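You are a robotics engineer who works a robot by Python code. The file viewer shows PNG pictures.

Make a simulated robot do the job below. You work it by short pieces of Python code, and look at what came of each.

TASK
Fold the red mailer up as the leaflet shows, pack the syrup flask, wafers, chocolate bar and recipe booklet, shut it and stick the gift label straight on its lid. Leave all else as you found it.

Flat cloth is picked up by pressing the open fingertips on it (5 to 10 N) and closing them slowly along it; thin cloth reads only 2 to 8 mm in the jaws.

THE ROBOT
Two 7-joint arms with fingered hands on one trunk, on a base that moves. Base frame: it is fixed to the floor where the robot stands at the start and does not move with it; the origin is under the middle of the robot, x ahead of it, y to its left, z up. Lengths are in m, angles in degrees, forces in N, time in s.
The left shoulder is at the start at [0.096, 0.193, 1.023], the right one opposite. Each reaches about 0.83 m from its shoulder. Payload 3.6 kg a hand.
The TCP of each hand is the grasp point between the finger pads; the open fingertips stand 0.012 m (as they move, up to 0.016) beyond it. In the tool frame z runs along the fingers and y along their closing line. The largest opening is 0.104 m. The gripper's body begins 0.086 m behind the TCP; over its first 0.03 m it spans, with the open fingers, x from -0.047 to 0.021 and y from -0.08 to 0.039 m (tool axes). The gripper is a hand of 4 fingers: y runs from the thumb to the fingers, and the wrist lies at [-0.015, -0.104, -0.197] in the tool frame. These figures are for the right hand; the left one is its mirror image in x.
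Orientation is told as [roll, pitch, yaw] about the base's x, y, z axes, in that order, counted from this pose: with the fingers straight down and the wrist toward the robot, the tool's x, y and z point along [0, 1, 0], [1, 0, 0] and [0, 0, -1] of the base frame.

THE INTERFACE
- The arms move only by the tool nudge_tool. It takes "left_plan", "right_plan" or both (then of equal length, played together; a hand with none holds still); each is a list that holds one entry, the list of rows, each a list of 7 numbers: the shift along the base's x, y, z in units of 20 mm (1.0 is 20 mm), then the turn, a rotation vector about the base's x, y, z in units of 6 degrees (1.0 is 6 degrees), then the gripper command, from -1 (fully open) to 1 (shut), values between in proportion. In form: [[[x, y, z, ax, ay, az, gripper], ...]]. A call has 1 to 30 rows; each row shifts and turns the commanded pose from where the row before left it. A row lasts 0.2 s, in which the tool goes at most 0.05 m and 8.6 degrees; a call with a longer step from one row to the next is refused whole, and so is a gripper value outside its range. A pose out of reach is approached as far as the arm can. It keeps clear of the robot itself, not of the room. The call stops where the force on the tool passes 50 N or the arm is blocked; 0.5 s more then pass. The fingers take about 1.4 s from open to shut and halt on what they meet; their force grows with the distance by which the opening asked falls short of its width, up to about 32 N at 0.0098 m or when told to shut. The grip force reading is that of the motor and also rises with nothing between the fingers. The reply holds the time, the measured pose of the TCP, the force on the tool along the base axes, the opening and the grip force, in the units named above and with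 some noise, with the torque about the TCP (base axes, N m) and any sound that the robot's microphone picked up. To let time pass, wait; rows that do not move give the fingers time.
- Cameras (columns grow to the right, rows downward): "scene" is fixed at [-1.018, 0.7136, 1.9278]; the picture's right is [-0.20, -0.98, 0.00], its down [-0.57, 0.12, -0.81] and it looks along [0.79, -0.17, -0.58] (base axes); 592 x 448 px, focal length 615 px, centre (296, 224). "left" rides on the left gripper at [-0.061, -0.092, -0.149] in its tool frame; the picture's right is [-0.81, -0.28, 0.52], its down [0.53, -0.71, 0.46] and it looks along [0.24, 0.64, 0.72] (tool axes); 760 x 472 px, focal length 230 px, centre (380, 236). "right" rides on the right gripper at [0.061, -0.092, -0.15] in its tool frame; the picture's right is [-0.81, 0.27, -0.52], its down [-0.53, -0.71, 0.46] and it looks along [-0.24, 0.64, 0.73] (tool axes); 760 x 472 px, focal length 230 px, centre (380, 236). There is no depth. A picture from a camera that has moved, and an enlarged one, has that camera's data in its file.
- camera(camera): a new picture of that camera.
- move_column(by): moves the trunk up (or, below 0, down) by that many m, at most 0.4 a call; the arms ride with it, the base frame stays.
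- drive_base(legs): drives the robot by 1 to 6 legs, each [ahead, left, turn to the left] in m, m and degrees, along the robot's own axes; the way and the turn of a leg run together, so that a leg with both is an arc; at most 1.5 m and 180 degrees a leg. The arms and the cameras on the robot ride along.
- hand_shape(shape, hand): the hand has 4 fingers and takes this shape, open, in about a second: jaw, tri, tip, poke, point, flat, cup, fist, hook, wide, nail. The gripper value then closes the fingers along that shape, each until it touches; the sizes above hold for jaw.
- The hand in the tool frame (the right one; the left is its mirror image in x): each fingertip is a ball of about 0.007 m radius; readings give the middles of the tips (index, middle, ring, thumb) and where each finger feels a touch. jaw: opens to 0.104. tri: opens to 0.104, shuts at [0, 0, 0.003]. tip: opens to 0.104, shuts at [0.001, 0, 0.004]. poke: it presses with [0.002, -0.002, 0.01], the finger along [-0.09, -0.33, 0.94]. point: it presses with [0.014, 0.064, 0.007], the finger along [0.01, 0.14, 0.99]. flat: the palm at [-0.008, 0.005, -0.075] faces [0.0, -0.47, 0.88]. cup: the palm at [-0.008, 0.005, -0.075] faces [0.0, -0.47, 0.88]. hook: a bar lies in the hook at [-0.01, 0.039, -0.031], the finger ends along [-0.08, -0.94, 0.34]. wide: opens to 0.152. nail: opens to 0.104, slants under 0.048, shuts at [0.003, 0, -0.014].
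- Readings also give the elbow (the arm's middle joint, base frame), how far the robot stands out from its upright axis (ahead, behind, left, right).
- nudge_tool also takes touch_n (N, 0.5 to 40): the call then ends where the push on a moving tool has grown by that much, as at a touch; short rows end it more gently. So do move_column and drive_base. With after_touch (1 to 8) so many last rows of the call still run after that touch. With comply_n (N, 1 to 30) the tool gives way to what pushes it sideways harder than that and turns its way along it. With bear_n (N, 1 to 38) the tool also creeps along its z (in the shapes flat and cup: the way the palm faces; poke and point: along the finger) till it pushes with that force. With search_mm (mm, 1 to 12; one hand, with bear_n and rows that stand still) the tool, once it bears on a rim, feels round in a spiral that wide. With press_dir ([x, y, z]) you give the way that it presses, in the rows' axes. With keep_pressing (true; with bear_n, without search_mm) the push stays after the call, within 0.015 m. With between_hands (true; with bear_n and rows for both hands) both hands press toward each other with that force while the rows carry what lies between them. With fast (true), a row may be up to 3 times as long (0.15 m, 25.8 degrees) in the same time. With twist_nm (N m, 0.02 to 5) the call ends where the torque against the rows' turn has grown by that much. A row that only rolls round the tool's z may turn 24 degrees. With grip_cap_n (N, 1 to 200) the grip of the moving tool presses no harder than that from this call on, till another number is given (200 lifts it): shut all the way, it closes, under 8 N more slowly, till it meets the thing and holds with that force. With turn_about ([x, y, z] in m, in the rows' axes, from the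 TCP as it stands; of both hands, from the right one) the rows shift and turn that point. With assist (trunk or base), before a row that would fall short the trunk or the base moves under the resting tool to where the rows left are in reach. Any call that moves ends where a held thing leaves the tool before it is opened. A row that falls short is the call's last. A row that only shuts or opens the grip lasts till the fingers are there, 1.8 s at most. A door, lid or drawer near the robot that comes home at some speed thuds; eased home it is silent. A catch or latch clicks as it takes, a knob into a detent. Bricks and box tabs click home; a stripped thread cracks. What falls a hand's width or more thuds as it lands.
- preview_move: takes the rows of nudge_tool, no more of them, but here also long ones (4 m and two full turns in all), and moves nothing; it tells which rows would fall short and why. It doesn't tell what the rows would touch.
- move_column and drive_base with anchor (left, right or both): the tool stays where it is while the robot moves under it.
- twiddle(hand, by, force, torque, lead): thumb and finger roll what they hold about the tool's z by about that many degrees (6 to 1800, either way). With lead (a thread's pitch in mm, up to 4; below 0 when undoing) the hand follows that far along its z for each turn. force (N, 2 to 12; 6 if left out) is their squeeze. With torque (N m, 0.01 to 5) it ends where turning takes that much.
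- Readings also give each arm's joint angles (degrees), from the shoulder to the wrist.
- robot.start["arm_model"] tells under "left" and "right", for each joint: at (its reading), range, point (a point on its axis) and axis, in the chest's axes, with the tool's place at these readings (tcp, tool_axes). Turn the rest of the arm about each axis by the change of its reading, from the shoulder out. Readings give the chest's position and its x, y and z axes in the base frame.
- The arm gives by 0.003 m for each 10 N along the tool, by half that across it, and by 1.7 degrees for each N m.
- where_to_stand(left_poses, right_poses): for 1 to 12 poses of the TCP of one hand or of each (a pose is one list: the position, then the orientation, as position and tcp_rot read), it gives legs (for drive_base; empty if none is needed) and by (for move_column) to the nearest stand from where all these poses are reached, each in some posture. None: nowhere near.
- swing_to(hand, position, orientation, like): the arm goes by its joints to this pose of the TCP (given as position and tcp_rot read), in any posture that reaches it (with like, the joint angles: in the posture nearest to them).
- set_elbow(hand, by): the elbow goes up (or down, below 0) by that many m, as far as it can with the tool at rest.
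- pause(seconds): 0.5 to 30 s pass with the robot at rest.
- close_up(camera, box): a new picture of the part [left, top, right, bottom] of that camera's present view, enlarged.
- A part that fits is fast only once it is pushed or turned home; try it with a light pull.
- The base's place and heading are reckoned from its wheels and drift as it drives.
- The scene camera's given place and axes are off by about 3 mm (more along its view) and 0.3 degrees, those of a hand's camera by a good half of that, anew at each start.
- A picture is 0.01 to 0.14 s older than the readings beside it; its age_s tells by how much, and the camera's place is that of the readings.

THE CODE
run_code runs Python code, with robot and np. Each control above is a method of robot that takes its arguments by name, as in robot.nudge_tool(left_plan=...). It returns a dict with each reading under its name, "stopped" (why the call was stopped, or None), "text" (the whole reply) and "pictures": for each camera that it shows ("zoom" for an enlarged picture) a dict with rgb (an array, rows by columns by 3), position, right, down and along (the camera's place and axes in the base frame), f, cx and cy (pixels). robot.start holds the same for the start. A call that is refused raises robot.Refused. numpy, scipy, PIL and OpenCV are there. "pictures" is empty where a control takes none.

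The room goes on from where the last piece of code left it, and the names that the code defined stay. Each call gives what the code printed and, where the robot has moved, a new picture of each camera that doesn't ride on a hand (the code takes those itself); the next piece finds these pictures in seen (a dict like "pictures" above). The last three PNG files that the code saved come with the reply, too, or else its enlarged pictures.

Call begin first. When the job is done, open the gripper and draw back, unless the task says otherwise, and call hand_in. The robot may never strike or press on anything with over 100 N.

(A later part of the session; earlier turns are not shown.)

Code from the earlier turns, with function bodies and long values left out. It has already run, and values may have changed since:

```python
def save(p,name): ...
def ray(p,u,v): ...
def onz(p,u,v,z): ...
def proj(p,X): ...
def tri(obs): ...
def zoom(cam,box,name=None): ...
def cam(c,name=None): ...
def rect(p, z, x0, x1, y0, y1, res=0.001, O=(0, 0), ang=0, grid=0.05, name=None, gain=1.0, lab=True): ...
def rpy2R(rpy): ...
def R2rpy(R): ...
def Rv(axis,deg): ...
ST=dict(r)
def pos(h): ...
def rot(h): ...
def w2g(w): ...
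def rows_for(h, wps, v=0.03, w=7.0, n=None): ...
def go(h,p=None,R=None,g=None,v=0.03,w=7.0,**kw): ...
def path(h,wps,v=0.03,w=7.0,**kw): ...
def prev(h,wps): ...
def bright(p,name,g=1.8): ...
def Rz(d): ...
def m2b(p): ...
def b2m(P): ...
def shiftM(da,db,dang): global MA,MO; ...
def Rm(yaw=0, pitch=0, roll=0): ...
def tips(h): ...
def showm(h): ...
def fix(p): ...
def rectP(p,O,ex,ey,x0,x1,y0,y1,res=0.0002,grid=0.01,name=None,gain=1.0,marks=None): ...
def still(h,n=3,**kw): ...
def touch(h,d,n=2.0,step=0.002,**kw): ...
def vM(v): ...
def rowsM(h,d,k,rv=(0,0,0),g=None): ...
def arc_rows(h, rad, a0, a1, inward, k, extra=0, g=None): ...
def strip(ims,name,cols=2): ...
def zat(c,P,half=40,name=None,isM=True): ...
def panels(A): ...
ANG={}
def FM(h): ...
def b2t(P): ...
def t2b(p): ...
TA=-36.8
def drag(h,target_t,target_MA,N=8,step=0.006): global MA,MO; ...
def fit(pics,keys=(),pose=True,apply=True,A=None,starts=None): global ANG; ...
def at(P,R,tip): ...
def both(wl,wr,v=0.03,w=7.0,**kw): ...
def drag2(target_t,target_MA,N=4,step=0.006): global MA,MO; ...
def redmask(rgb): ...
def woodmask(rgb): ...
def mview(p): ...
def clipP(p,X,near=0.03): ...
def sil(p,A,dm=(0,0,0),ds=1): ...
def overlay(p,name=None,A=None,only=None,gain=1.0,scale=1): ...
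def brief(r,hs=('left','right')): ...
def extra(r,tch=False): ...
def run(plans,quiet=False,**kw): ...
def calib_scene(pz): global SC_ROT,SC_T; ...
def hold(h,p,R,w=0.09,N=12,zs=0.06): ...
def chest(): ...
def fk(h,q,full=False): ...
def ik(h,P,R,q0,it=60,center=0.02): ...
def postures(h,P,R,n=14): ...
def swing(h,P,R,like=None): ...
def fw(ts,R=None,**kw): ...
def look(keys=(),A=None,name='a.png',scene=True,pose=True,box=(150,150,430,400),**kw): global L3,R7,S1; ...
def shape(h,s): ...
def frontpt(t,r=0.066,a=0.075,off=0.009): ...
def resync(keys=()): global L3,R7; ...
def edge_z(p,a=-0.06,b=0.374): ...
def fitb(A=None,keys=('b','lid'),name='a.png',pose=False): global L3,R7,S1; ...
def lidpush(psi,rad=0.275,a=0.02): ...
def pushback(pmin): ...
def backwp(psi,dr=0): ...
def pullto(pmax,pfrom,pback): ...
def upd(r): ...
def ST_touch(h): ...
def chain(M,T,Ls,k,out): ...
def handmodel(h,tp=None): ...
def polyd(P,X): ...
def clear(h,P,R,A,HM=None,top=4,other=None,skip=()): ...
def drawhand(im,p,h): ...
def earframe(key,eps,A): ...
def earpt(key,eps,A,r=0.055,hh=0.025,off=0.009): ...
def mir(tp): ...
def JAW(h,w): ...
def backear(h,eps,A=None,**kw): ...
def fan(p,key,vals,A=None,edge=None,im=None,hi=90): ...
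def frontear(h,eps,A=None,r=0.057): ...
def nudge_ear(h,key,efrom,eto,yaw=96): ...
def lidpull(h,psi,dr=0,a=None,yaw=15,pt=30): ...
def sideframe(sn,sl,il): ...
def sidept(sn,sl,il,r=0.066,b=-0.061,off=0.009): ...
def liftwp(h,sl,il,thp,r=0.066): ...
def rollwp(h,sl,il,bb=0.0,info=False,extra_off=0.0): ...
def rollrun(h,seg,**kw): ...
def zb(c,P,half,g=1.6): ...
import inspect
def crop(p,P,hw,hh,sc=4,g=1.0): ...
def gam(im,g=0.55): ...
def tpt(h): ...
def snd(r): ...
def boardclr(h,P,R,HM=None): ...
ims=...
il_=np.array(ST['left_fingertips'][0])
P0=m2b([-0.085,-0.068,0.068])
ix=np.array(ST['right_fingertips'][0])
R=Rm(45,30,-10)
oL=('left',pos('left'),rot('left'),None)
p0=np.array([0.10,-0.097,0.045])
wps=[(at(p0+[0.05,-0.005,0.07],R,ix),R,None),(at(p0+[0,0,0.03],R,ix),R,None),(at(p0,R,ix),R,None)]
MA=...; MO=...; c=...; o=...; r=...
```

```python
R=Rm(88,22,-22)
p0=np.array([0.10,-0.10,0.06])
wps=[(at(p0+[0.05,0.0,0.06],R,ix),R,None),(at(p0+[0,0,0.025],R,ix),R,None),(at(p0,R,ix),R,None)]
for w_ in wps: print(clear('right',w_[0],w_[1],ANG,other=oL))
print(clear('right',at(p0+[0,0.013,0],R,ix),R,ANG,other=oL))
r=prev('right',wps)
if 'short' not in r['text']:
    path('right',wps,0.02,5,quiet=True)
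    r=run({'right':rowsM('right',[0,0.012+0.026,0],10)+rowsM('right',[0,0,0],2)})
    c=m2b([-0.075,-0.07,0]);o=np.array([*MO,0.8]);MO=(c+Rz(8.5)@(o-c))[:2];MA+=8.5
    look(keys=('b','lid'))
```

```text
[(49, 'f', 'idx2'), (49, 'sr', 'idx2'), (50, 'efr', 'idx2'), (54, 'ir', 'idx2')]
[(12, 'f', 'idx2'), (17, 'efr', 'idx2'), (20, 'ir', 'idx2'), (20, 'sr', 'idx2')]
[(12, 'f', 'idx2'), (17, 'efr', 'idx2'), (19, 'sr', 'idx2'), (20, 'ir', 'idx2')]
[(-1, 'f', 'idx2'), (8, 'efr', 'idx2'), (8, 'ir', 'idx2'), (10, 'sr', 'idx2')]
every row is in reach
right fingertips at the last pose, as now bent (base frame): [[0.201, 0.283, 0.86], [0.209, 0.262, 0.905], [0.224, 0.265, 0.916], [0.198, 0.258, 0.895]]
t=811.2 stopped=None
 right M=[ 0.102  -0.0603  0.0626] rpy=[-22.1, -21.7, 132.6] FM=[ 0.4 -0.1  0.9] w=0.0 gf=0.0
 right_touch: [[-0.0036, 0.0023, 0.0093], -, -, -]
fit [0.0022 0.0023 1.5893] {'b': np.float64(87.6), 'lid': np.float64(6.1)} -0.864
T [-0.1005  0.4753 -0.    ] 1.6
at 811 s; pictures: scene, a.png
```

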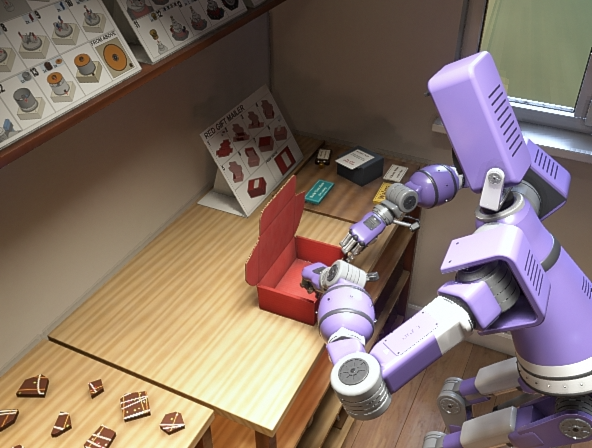

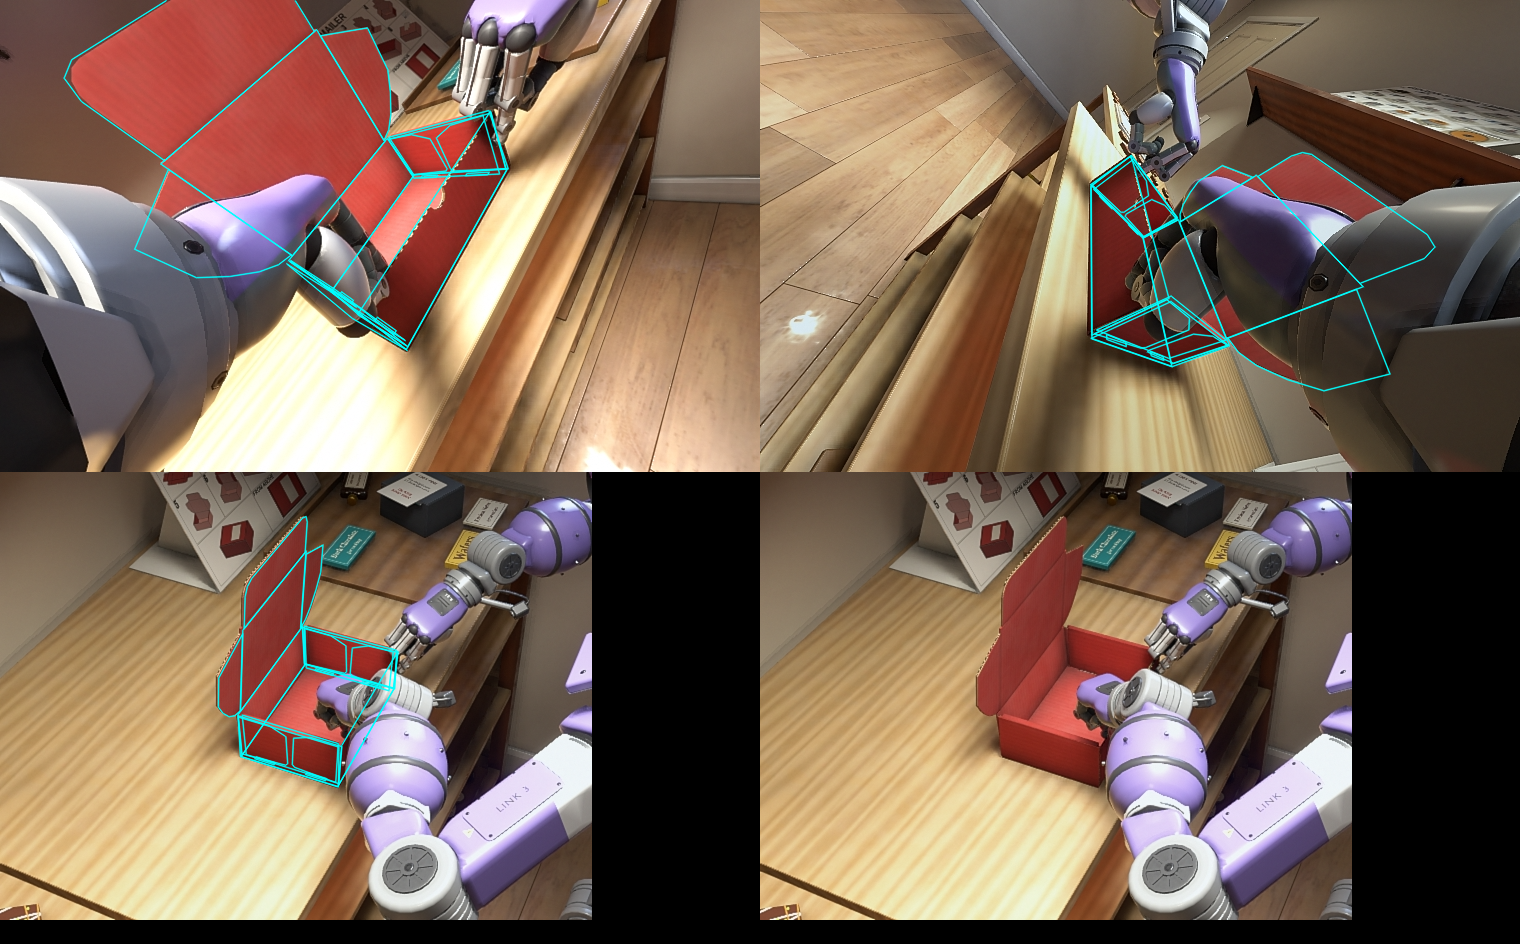

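```python
run({'left':rowsM('left',[0,0.006,0],2)+rowsM('left',[0,0.004,0.06],3),'right':rowsM('right',[0,-0.008,0],2)+rowsM('right',[0.02,0.0,0.065],3)},quiet=True)
both([(m2b([-0.14,-0.05,0.14]),Rm(-60,12),None),(m2b([-0.21,-0.02,0.13]),Rm(-90,16),None)],[(m2b([0.16,-0.05,0.14]),Rm(90,16,-8),None),(m2b([0.21,-0.02,0.13]),Rm(90,16),None)],0.025,6,quiet=True)
shape('left','flat');shape('right','flat')
print(np.array(ST['left_fingertips']),np.array(ST['right_fingertips']))
look(keys=('b','lid'))
for h,s in(('left',-1),('right',1)):
    R=Rm(s*90,16);P=at([s*0.1115,-0.005,0.083],R,[-s*0.011,0.062,-0.052])
    print(b2m(P),clear(h,P,R,ANG,top=5))
```

```text
[[-0.0124  0.0964 -0.0253]
 [ 0.0112  0.1065 -0.0194]
 [ 0.0338  0.0971 -0.0239]
 [-0.0396  0.0561 -0.0471]] [[ 0.0125  0.0962 -0.0255]
 [-0.0101  0.1066 -0.0195]
 [-0.0334  0.0975 -0.0236]
 [ 0.0411  0.0568 -0.0467]]
fit [0.0027 0.0007 0.0067] {'b': np.float64(88.5), 'lid': np.float64(5.0)} -0.824
T [-0.0978  0.4761 -0.    ] 1.6
[-0.1568 -0.016   0.0159] [(-7, 'efl', 'th2'), (-6, 'il', 'th2'), (-6, 'sl', 'th2'), (5, 'ebl', 'ring0'), (15, 'f', 'th2')]
[ 0.1568 -0.016   0.0159] [(-8, 'efr', 'th2'), (-8, 'sr', 'th2'), (-5, 'ir', 'ring0'), (6, 'ebr', 'ring0'), (14, 'f', 'th2')]
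at 818 s; pictures: scene, a.png
```

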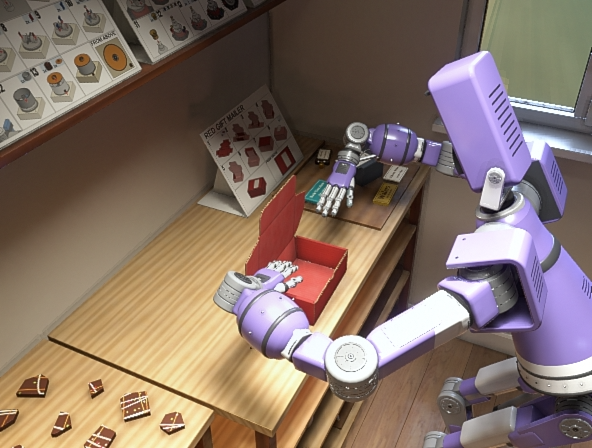

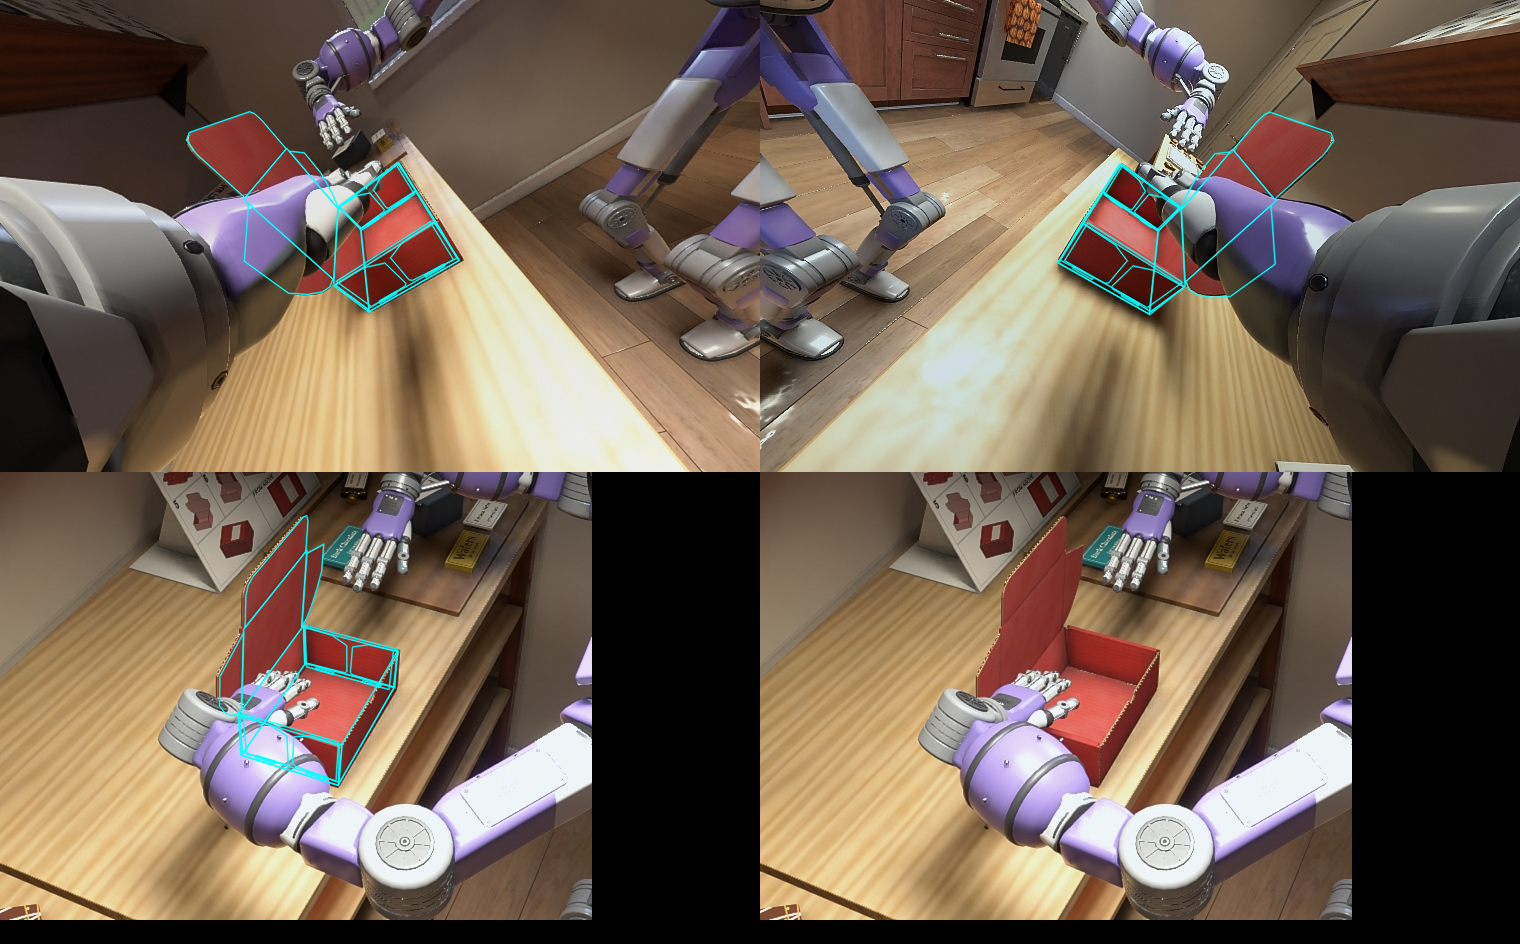

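```python
WP={}
for h,s in(('left',-1),('right',1)):
    R=Rm(s*90,24);P=at([s*0.1115,-0.008,0.083],R,[-s*0.011,0.080,-0.034])
    S,nm=handmodel(h)
    for dz in np.arange(0.02,-0.02,-0.0005):
        X=np.array([b2m(P+[0,0,dz]+R@x[:3]) for x in S]);d=np.hypot(np.abs(X[:,0])-0.1115,X[:,2]-0.0812)-S[:,3]
        if d.min()<0.0013: break
    print(h,dz,sorted([(round(d[[i for i in range(len(nm)) if nm[i]==k]].min()*1000,1),k) for k in set(nm)])[:6])
    P=P+[0,0,dz];WP[h]=(P,R);print(b2m(P),clear(h,P,R,ANG,top=6))
wl=[(WP['left'][0]+[0,0,0.05],WP['left'][1],None),(WP['left'][0]+[0,0,0.012],WP['left'][1],None)]
wr=[(WP['right'][0]+[0,0,0.05],WP['right'][1],None),(WP['right'][0]+[0,0,0.012],WP['right'][1],None)]
r=prev('left',wl);r=prev('right',wr)
```

```text
left 0.004499999999999987 [(np.float64(1.1), 'ring1'), (np.float64(1.1), 'ring2'), (np.float64(3.4), 'mid1'), (np.float64(5.4), 'idx1'), (np.float64(5.4), 'idx2'), (np.float64(7.3), 'mid2')]
[-0.1708 -0.019   0.0239] [(2, 'il', 'ring1'), (4, 'sl', 'ring1'), (10, 'efl', 'idx1'), (12, 'ebl', 'ring1'), (25, 'f', 'th2'), (53, 'dl', 'palm')]
right 0.004499999999999987 [(np.float64(1.2), 'ring1'), (np.float64(1.2), 'ring2'), (np.float64(3.5), 'mid1'), (np.float64(5.9), 'idx1'), (np.float64(5.9), 'idx2'), (np.float64(7.4), 'mid2')]
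[ 0.1708 -0.019   0.0239] [(1, 'ir', 'ring1'), (3, 'sr', 'ring1'), (11, 'efr', 'idx1'), (12, 'ebr', 'ring1'), (24, 'f', 'th2'), (53, 'dr', 'palm')]
every row is in reach
left fingertips at the last pose, as now bent (base frame): [[0.114, 0.468, 0.897], [0.137, 0.48, 0.896], [0.141, 0.504, 0.897], [0.061, 0.472, 0.901]]
every row is in reach
right fingertips at the last pose, as now bent (base frame): [[0.265, 0.36, 0.899], [0.269, 0.385, 0.897], [0.289, 0.398, 0.899], [0.285, 0.31, 0.903]]
at 818 s; pictures: scene
```

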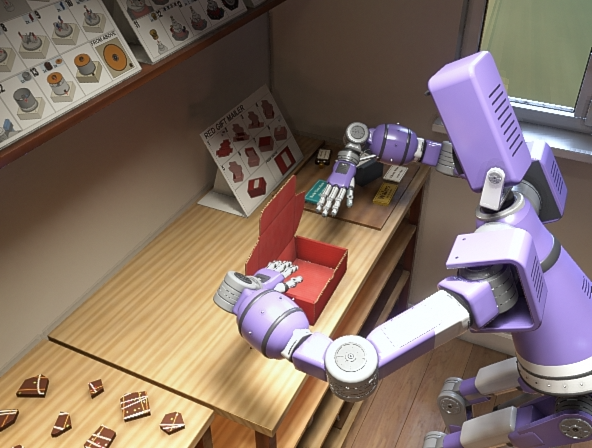

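```python
both(wl,wr,0.015,5,quiet=True)
r=run({'left':rowsM('left',[0,0,0],10),'right':rowsM('right',[0,0,0],10)},bear_n=8,press_dir=[0,0,-1])
print(snd(r),tpt('left'),tpt('right'))
strip([zat('left',[-0.114,-0.03,0.08],55),zat('right',[0.114,-0.03,0.08],55),zat('left',[0.111,0.0,0.003],24),zat('right',[-0.111,0.0,0.003],24)],'a.png')
```

```text
t=822.7 stopped=None
 left M=[-0.1682 -0.0188  0.0147] rpy=[0.1, -24.8, -35.4] FM=[1.8 0.3 8.2] w=0.0002 gf=0.1
 right M=[ 0.1717 -0.0204  0.0186] rpy=[-0.4, -25.1, 144.9] FM=[0.  0.5 8.4] w=0.0 gf=0.1
 left_touch: [[-0.0107, 0.0746, -0.039], -, [0.0318, 0.0753, -0.0388], -] | right_touch: [[0.0123, 0.084, -0.0317], [-0.0096, 0.0843, -0.0327], [-0.0326, 0.0838, -0.0312], -]
[] [array([-0.1169, -0.0298,  0.0814]), None, array([-0.1161,  0.0127,  0.0816]), None] [array([ 0.1091, -0.033 ,  0.0829]), array([ 0.1093, -0.0111,  0.084 ]), array([0.1091, 0.0119, 0.0826]), None]
at 823 s; pictures: scene, a.png
```

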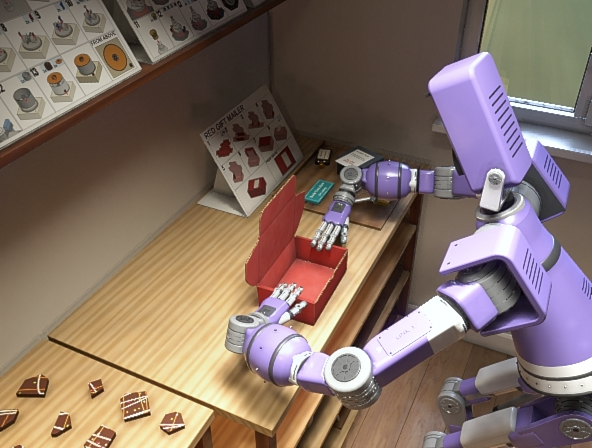

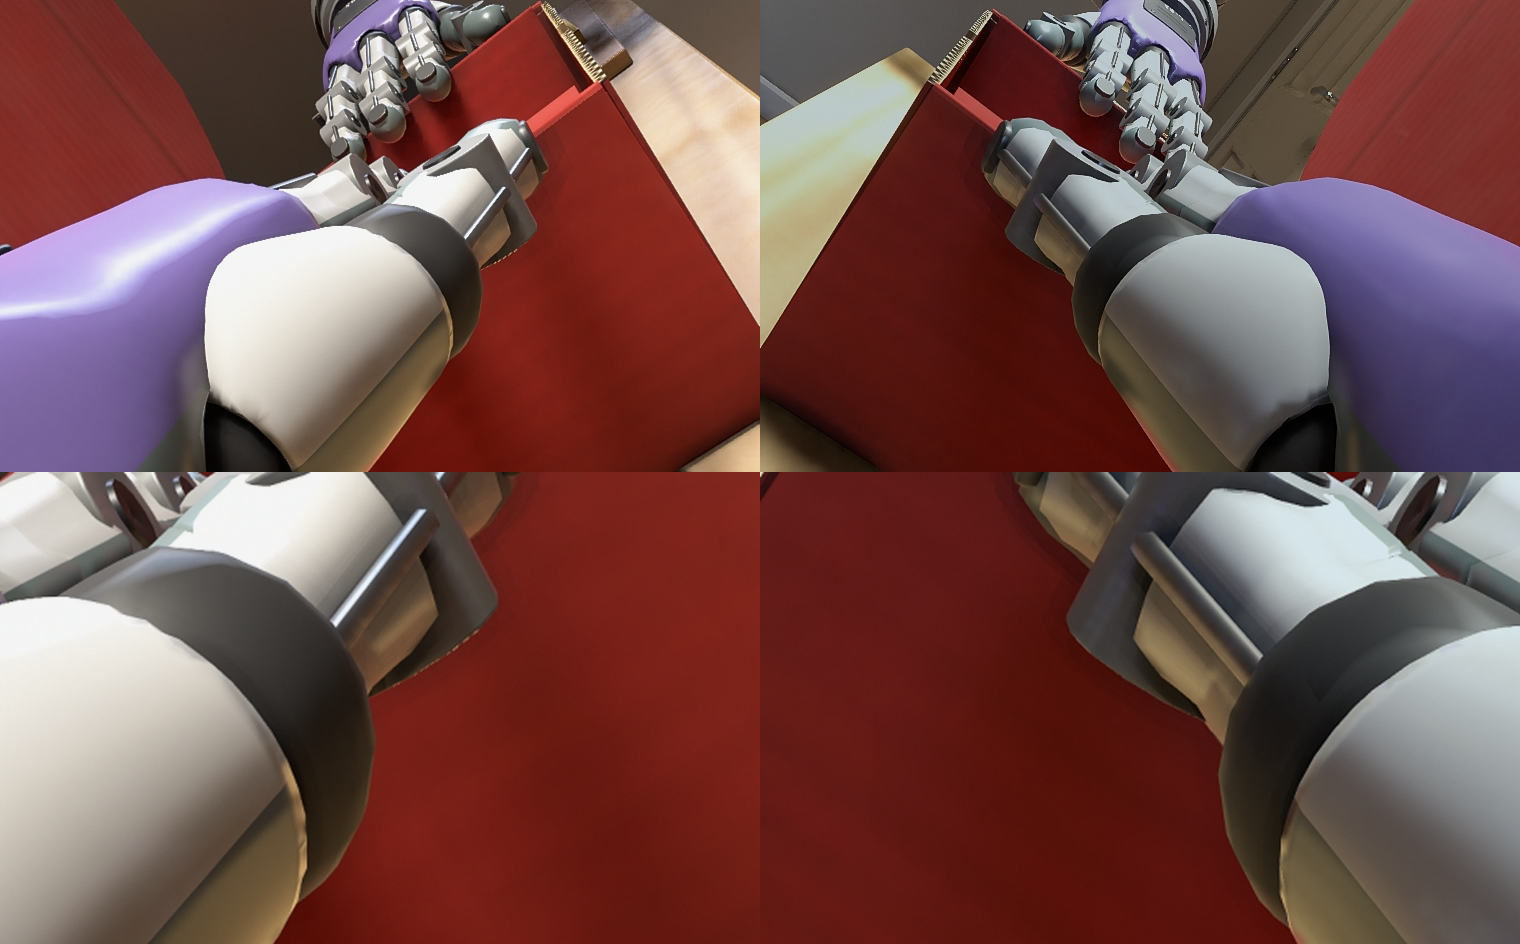

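```python
r=run({'left':rowsM('left',[0,0,0],14),'right':rowsM('right',[0,0,0],14)},bear_n=36,press_dir=[0,0,-1])
print(snd(r),tpt('left'),tpt('right'))
r=run({'left':rowsM('left',[0,0,0.02],8)+rowsM('left',[0,0,0.07],4),'right':rowsM('right',[0,0,0.02],8)+rowsM('right',[0,0,0.07],4)});print(snd(r))
shiftM(-0.003,0,0)
shape('left','jaw');shape('right','jaw')
both([(m2b([-0.20,-0.02,0.14]),Rm(-80,16),w2g(0.03))],[(m2b([0.08,-0.01,0.13]),Rm(75,20),w2g(0.03)),][:1],0.025,6,quiet=True)
path('right',[(m2b([0.0,-0.01,0.11]),Rm(75,22,0),None)],0.02,5,quiet=True);still('right',2,quiet=True)
ims=[gam(zat('right',[-0.111,-0.04,0.003],24)['rgb']),gam(zat('right',[-0.111,0.04,0.003],24)['rgb'])]
both([(m2b([-0.10,-0.01,0.13]),Rm(-75,20),None),(m2b([0.0,-0.01,0.11]),Rm(-75,22),None)],[(m2b([0.12,-0.02,0.14]),Rm(75,16),None),(m2b([0.22,-0.02,0.14]),Rm(70,10),None)],0.025,6,quiet=True);still('left',2,quiet=True)
ims+=[gam(zat('left',[0.111,-0.04,0.003],24)['rgb']),gam(zat('left',[0.111,0.04,0.003],24)['rgb'])]
strip(ims,'a.png')
```

```text
t=826.0 stopped=None
 left M=[-0.1651 -0.017   0.0115] rpy=[1.2, -27.5, -36.0] FM=[ 6.6 -1.1 36.8] w=0.0959 gf=0.2
 right M=[ 0.1654 -0.0181  0.0116] rpy=[-1.9, -28.9, 145.7] FM=[-5.9 -0.6 39.7] w=0.0963 gf=0.1
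 left_touch: [[-0.0123, 0.075, -0.0399], [0.0094, 0.0746, -0.0397], [0.0321, 0.0752, -0.0389], -] | right_touch: [[0.0123, 0.0829, -0.0339], [-0.0111, 0.0842, -0.0328], [-0.0312, 0.0825, -0.0322], -]
[] [array([-0.1171, -0.0308,  0.0813]), array([-0.1173, -0.0091,  0.0813]), array([-0.1163,  0.0136,  0.0813]), None] [array([ 0.1092, -0.0325,  0.081 ]), array([ 0.1075, -0.0091,  0.0813]), array([0.1087, 0.0111, 0.0806]), None]
t=829.5 stopped=None
 left M=[-0.1704 -0.0191  0.0759] rpy=[0.0, -23.8, -35.3] FM=[-0.2  0.6  0.8] w=0.0001 gf=0.0
 right M=[ 0.1707 -0.0198  0.0756] rpy=[0.0, -24.1, 144.8] FM=[ 0.9 -0.2  0.2] w=0.0963 gf=0.0
[]
at 840 s; pictures: scene, a.png
```

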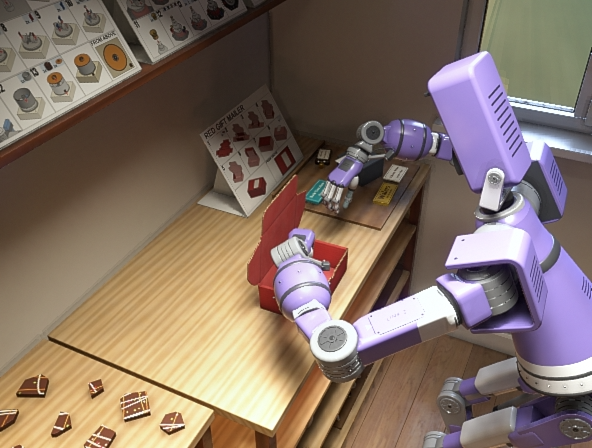

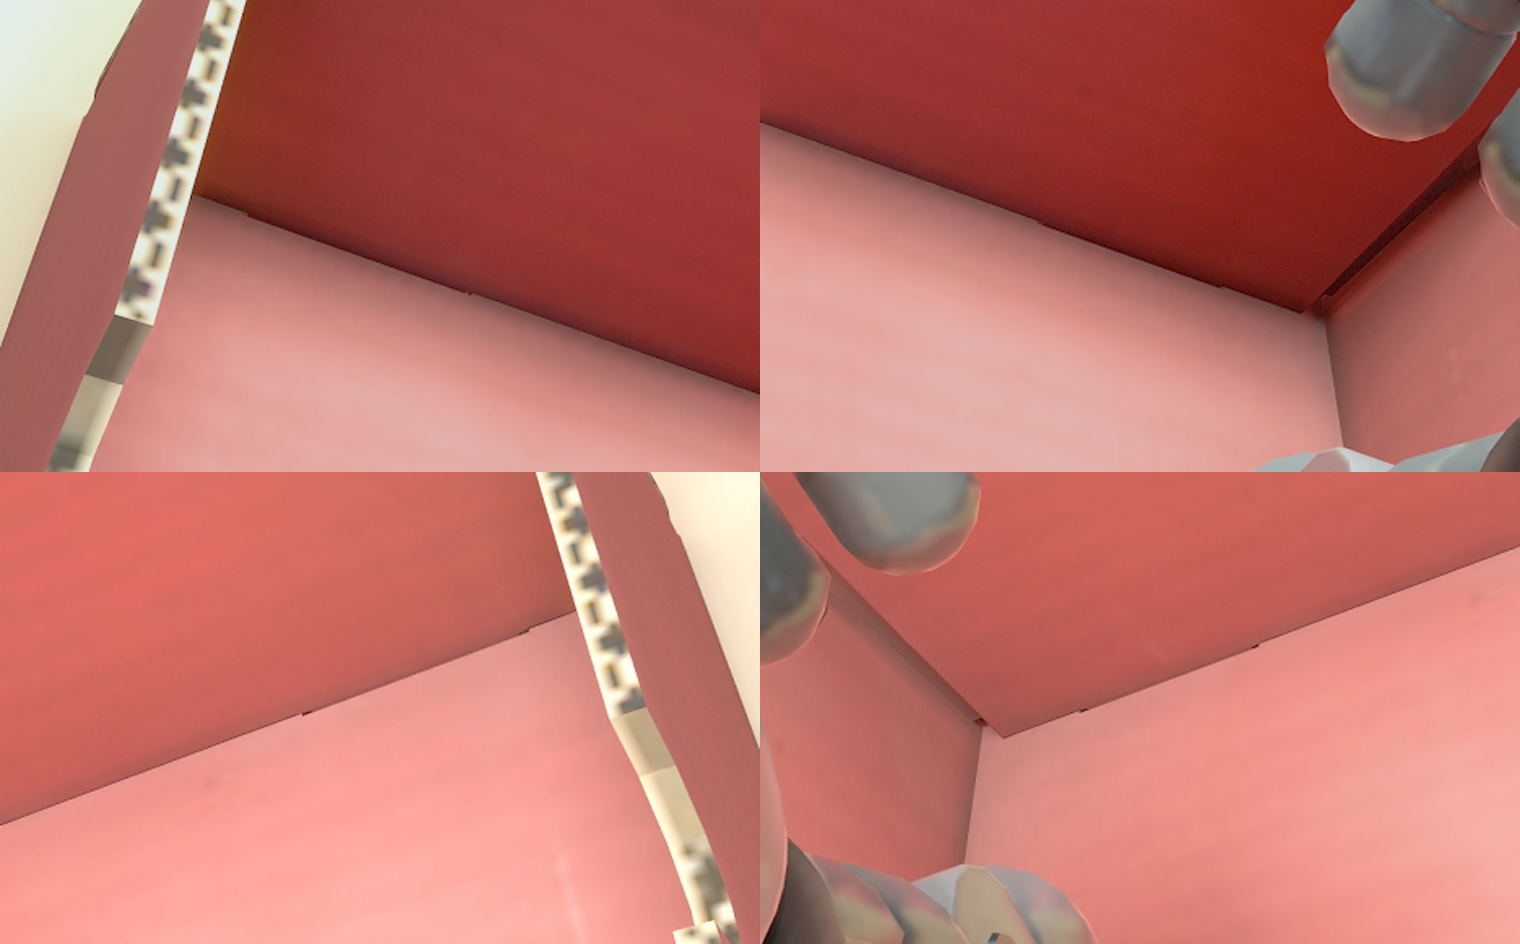

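```python
path('left',[(m2b([-0.10,-0.02,0.14]),Rm(-70,12),None),(m2b([-0.24,-0.02,0.16]),Rm(-55,5),None)],0.025,6,quiet=True)
G0={'wafers':([(0.654,0.060),(0.625,0.018),(0.525,0.087),(0.556,0.129)],0.822),'booklet':([(0.759,-0.010),(0.725,-0.056),(0.643,0.007),(0.680,0.052)],0.824),'choc':([(0.708,0.268),(0.677,0.226),(0.574,0.306)],0.827),'label':([(0.782,0.116),(0.717,0.076),(0.658,0.174),(0.723,0.213)],0.886)}
for k,(c,z) in G0.items(): print(k,[b2t([*p,z]).round(3) for p in c])
print(b2t([*ST['robot x, y, heading'][:2],0]) if 'robot x, y, heading' in ST else [k for k in ST])
zs=fix(zoom('scene',(255,105,445,249),'a.png'))
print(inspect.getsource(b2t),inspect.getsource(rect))
```

```text
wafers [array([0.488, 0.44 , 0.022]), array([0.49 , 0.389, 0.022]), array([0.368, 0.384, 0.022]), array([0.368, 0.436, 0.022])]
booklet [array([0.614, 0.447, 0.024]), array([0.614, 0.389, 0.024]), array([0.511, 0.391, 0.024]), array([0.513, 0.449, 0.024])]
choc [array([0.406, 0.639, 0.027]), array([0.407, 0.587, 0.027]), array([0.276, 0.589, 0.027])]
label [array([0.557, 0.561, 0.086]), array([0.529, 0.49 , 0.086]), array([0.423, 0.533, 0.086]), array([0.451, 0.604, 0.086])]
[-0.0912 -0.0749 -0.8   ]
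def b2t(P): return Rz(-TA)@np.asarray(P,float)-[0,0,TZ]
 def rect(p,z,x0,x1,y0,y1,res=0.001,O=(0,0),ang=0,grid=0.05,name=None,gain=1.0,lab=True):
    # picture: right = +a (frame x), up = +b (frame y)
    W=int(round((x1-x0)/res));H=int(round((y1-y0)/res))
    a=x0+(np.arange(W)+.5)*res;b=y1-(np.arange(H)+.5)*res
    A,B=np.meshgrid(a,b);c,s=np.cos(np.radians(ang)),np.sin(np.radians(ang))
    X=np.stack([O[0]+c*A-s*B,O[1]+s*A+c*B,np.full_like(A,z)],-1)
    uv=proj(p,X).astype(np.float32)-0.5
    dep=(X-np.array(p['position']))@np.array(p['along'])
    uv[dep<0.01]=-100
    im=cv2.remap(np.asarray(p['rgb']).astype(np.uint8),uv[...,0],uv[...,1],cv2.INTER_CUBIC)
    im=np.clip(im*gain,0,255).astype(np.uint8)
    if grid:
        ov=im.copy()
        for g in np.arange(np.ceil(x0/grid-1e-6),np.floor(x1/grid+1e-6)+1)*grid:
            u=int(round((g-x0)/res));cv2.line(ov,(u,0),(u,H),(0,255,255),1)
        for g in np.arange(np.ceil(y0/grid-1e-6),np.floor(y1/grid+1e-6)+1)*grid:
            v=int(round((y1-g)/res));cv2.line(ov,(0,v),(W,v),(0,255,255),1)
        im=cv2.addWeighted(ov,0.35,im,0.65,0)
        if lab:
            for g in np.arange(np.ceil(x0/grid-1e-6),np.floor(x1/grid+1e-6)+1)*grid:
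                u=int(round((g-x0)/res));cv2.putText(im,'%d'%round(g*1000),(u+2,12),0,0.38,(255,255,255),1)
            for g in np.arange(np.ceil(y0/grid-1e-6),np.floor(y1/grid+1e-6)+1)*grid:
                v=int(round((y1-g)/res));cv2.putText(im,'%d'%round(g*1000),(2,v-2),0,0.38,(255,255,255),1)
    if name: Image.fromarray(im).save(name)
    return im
at 842 s; pictures: scene, a.png
```

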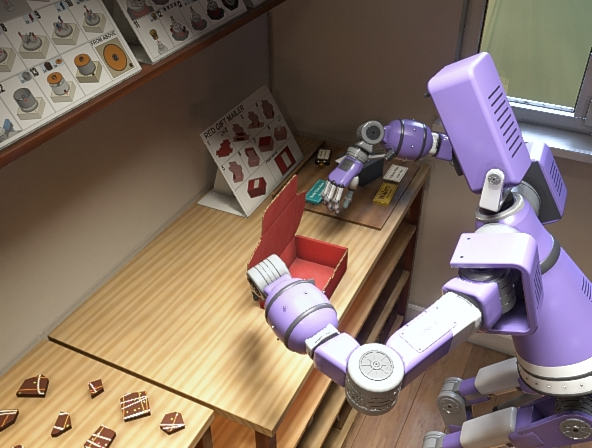

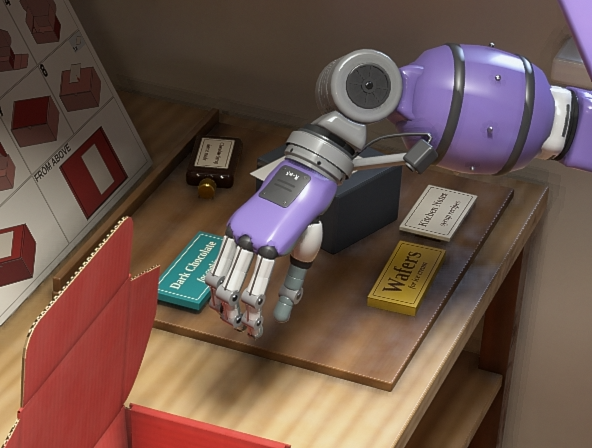

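```python
def RT(yaw=0,pitch=0,roll=0): return Rm(yaw+TA-MA,pitch,roll)
def pose6(P,R): return [float(x) for x in P]+[float(x) for x in R2rpy(R)]
Pf=onz(zs,213,160,0.835);print('flask',b2t(Pf),b2t(onz(zs,206,188,0.822)))
poses=[pose6(Pf-[0,0,0.015],RT(15,5)),pose6(t2b([0.43,0.41,0.018]),RT(0)),pose6(t2b([0.56,0.42,0.018]),RT(0)),pose6(t2b([0.34,0.61,0.018]),RT(0)),pose6(m2b([-0.04,0,0.02]),Rm(90)),pose6(m2b([0.04,0,0.02]),Rm(90))]
r=robot.where_to_stand(right_poses=poses);print(r['text'][:600])
wl=[(t2b([-0.42,0.36,0.19]),RT(-45,3),None),(t2b([-0.52,0.30,0.19]),RT(-30,0),None)]
wr=[(t2b([0.13,0.45,0.17]),RT(55,5),None),(t2b([0.14,0.45,0.19]),RT(35,0),w2g(0.08))]
r=prev('left',wl);r=prev('right',wr)
```

```text
flask [0.5397 0.6902 0.035 ] [0.4984 0.6809 0.022 ]
legs: [[0.075, -0.15, 0.0]]
by: -0.2
every row is in reach
left fingertips at the last pose, as now bent (base frame): [[-0.214, 0.555, 0.985], [-0.22, 0.57, 0.986], [-0.226, 0.585, 0.989], [-0.257, 0.542, 0.987]]
every row is in reach
right fingertips at the last pose, as now bent (base frame): [[0.377, 0.299, 0.987], [0.394, 0.299, 0.987], [0.411, 0.299, 0.991], [0.381, 0.254, 0.988]]
at 842 s; pictures: scene
```

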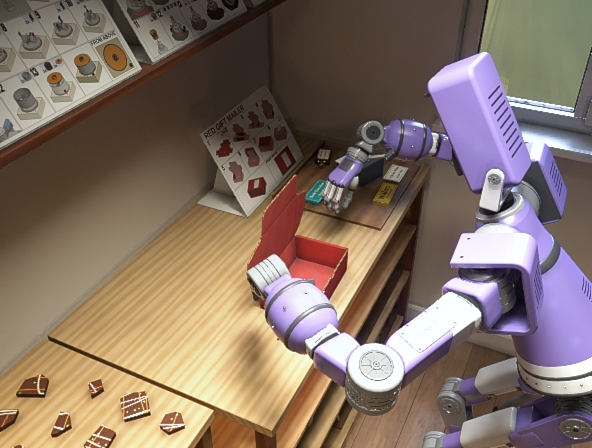

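```python
both(wl,wr,0.03,7,quiet=True)
r=upd(robot.drive_base(legs=[[0.07,-0.20,0]]));brief(r);print(r['robot x, y, heading'],r['stands out'],b2t([*r['robot x, y, heading'][:2],0]))
print(b2t(pos('left')),b2t(pos('right')),b2t(r['right_elbow']))
pr=cam('right');strip([pr,cam('left')],'a.png')
for R in(RT(15,0),RT(15,10),RT(40,10)): postures('right',Pf-[0,0,0.015],R,1)
```

```text
t=847.0 stopped=None
 left M=[-0.227  -0.1006  0.189 ] rpy=[-0.2, 0.4, 23.1] FM=[ 0.1  0.8 -0.9] w=0.0306 gf=0.0
 right M=[0.4367 0.0355 0.1922] rpy=[-0.3, -0.1, 88.4] FM=[ 0.  -0.6 -0.3] w=0.0802 gf=0.0
[0.0864, -0.0635, 54.2] [0.593, 0.267, 0.587, 0.544] [ 0.1072  0.0009 -0.8   ]
[-0.325   0.3693  0.189 ] [0.3348 0.5234 0.1922] [0.574  0.2257 0.302 ]
from now [ 98.  39. -49.  25.  83. -55. -41.] 0.0001 23 elbow [ 0.57 -0.16  0.26]
from now [ 87.  47. -45.  42.  89. -45. -39.] 0.0 40 elbow [ 0.6  -0.21  0.23]
from now [104.  33. -40.   2.  97. -70. -88.] 0.0468 0 elbow [ 0.55 -0.14  0.28]
at 847 s; pictures: scene, a.png
```

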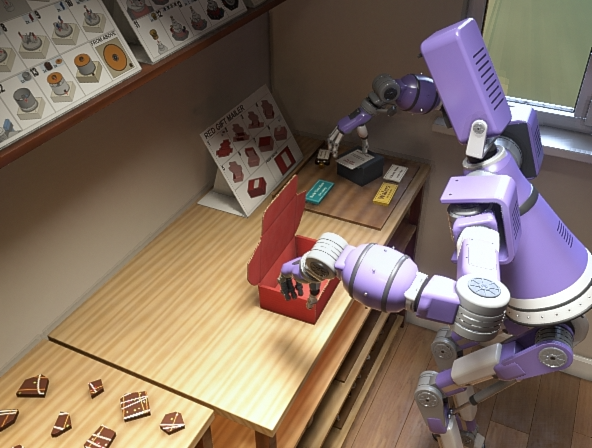

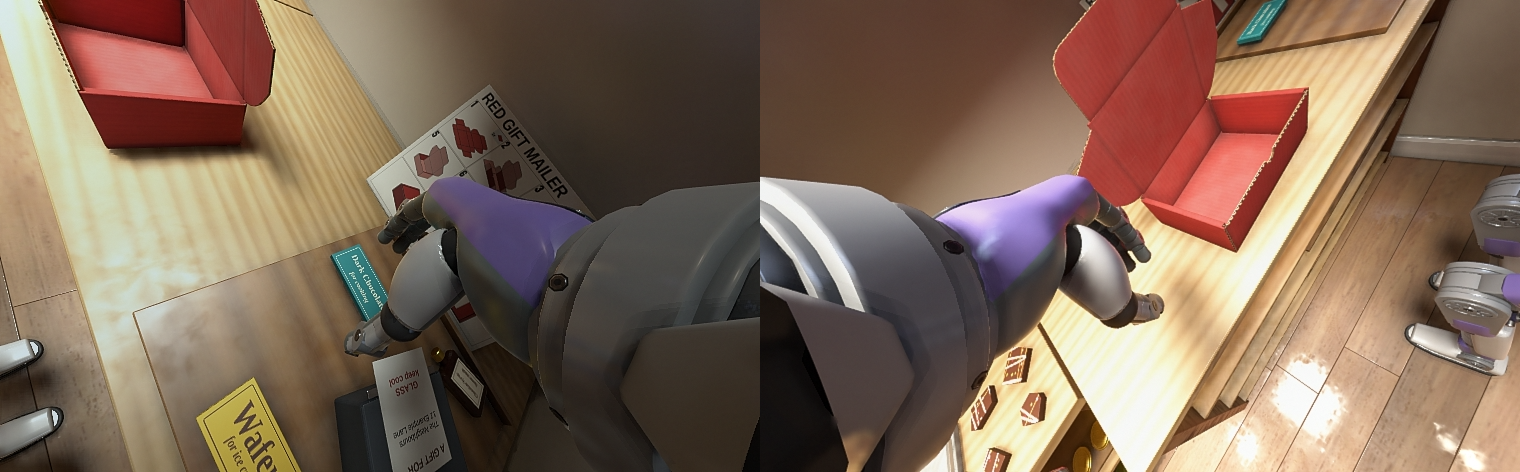

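```python
pl=cam('left');print('wall',b2t(onz(pl,1400-760,156,0.0)),b2t(onz(pl,1515-760,163,0.0)))
v1=zat('right',Pf,55,isM=False)
w=[(t2b([0.47,0.60,0.19]),RT(20,0),None)];r=prev('right',w)
path('right',w,0.025,6,quiet=True);r=still('right',2,quiet=True);print(r['stands out'],b2t(r['right_elbow']))
p2=cam('right');v2=zat('right',Pf,55,isM=False)
print(b2t(v1['position']),b2t(v2['position']))
strip([gam(v1['rgb'],0.6),gam(v2['rgb'],0.6),gam(p2['rgb'],0.7),gam(rect(p2,0.835,0.30,0.68,0.55,0.786,0.0005,(0,0),TA,0.02),0.6)],'a.png')
```

```text
wall [ 0.7083  0.3205 -0.8   ] [ 0.7198  0.0397 -0.8   ]
every row is in reach
right fingertips at the last pose, as now bent (base frame): [[0.743, 0.245, 0.986], [0.76, 0.24, 0.986], [0.776, 0.235, 0.989], [0.722, 0.152, 0.987]]
[0.667, 0.267, 0.586, 0.534] [0.57   0.2348 0.3035]
[0.3366 0.4129 0.3408] [0.445  0.4939 0.339 ]
at 849 s; pictures: scene, a.png
```

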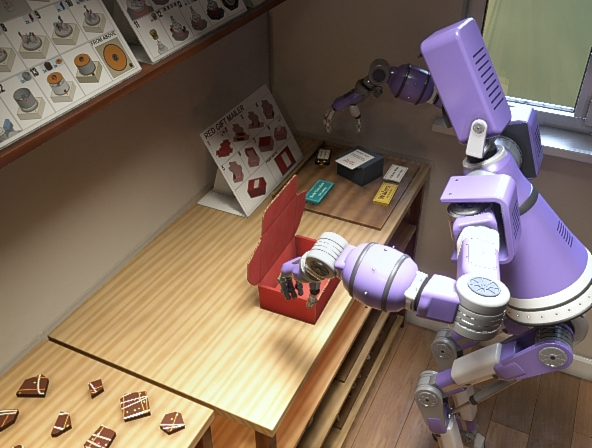

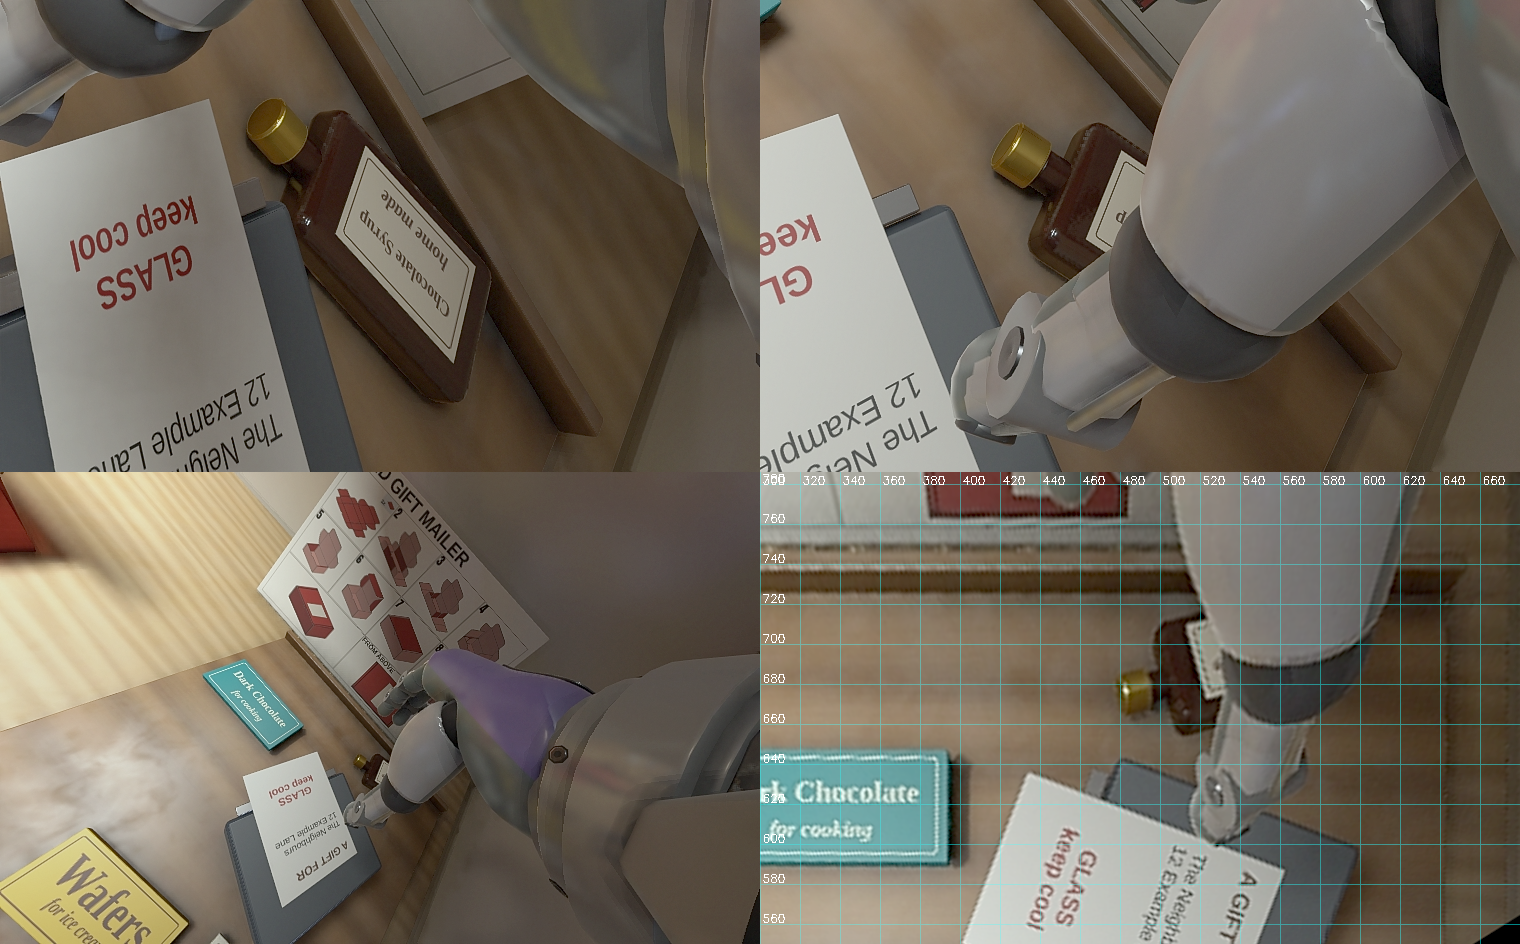

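```python
for nm,a_,b_ in(('lab bl',(365,146),(362,151)),('lab fl',(336,235),(326,245)),('giftlabel corner',(209,99),(78,114)),('disp corner',(280,203),(189,207)),('rim end',(601,415),(641,355)),('peel bar',(257,177),(148,184))):
    X,e=tri([(v1,*a_),(v2,*b_)]);print(nm,b2t(X).round(4),e)
path('right',[(t2b([0.46,0.66,0.18]),RT(25,-8),w2g(0.02))],0.025,6,quiet=True);still('right',5,quiet=True)
v3=zat('right',Pf,60,isM=False);print(b2t(v3['position']))
zf=b2t(tri([(v1,365,146),(v2,362,151)])[0])[2]+0.8
strip([gam(v3['rgb'],0.6),gam(rect(v3,zf,0.44,0.668,0.605,0.747,0.0003,(0,0),TA,0.01),0.6),gam(cam('right')['rgb'],0.7),gam(rect(v1,zf,0.44,0.668,0.605,0.747,0.0003,(0,0),TA,0.01),0.6)],'a.png')
```

```text
lab bl [0.5137 0.7087 0.0348] [array([ 0.4, -1.1]), array([-0.4,  1.1])]
lab fl [0.5246 0.6717 0.0349] [array([-0.3,  1.1]), array([ 0.1, -1.2])]
giftlabel corner [0.4361 0.6103 0.0888] [array([ 0.4, -1. ]), array([-0.4,  1.1])]
disp corner [0.4755 0.6193 0.0822] [array([ 0.3, -1.2]), array([-0.4,  1.2])]
rim end [0.6557 0.7477 0.031 ] [array([-0.1,  1.2]), array([-0.1, -1.1])]
peel bar [0.4626 0.6125 0.0874] [array([ 0.3, -1. ]), array([-0.4,  1.1])]
[0.4329 0.5706 0.3414]
at 852 s; pictures: scene, a.png
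```

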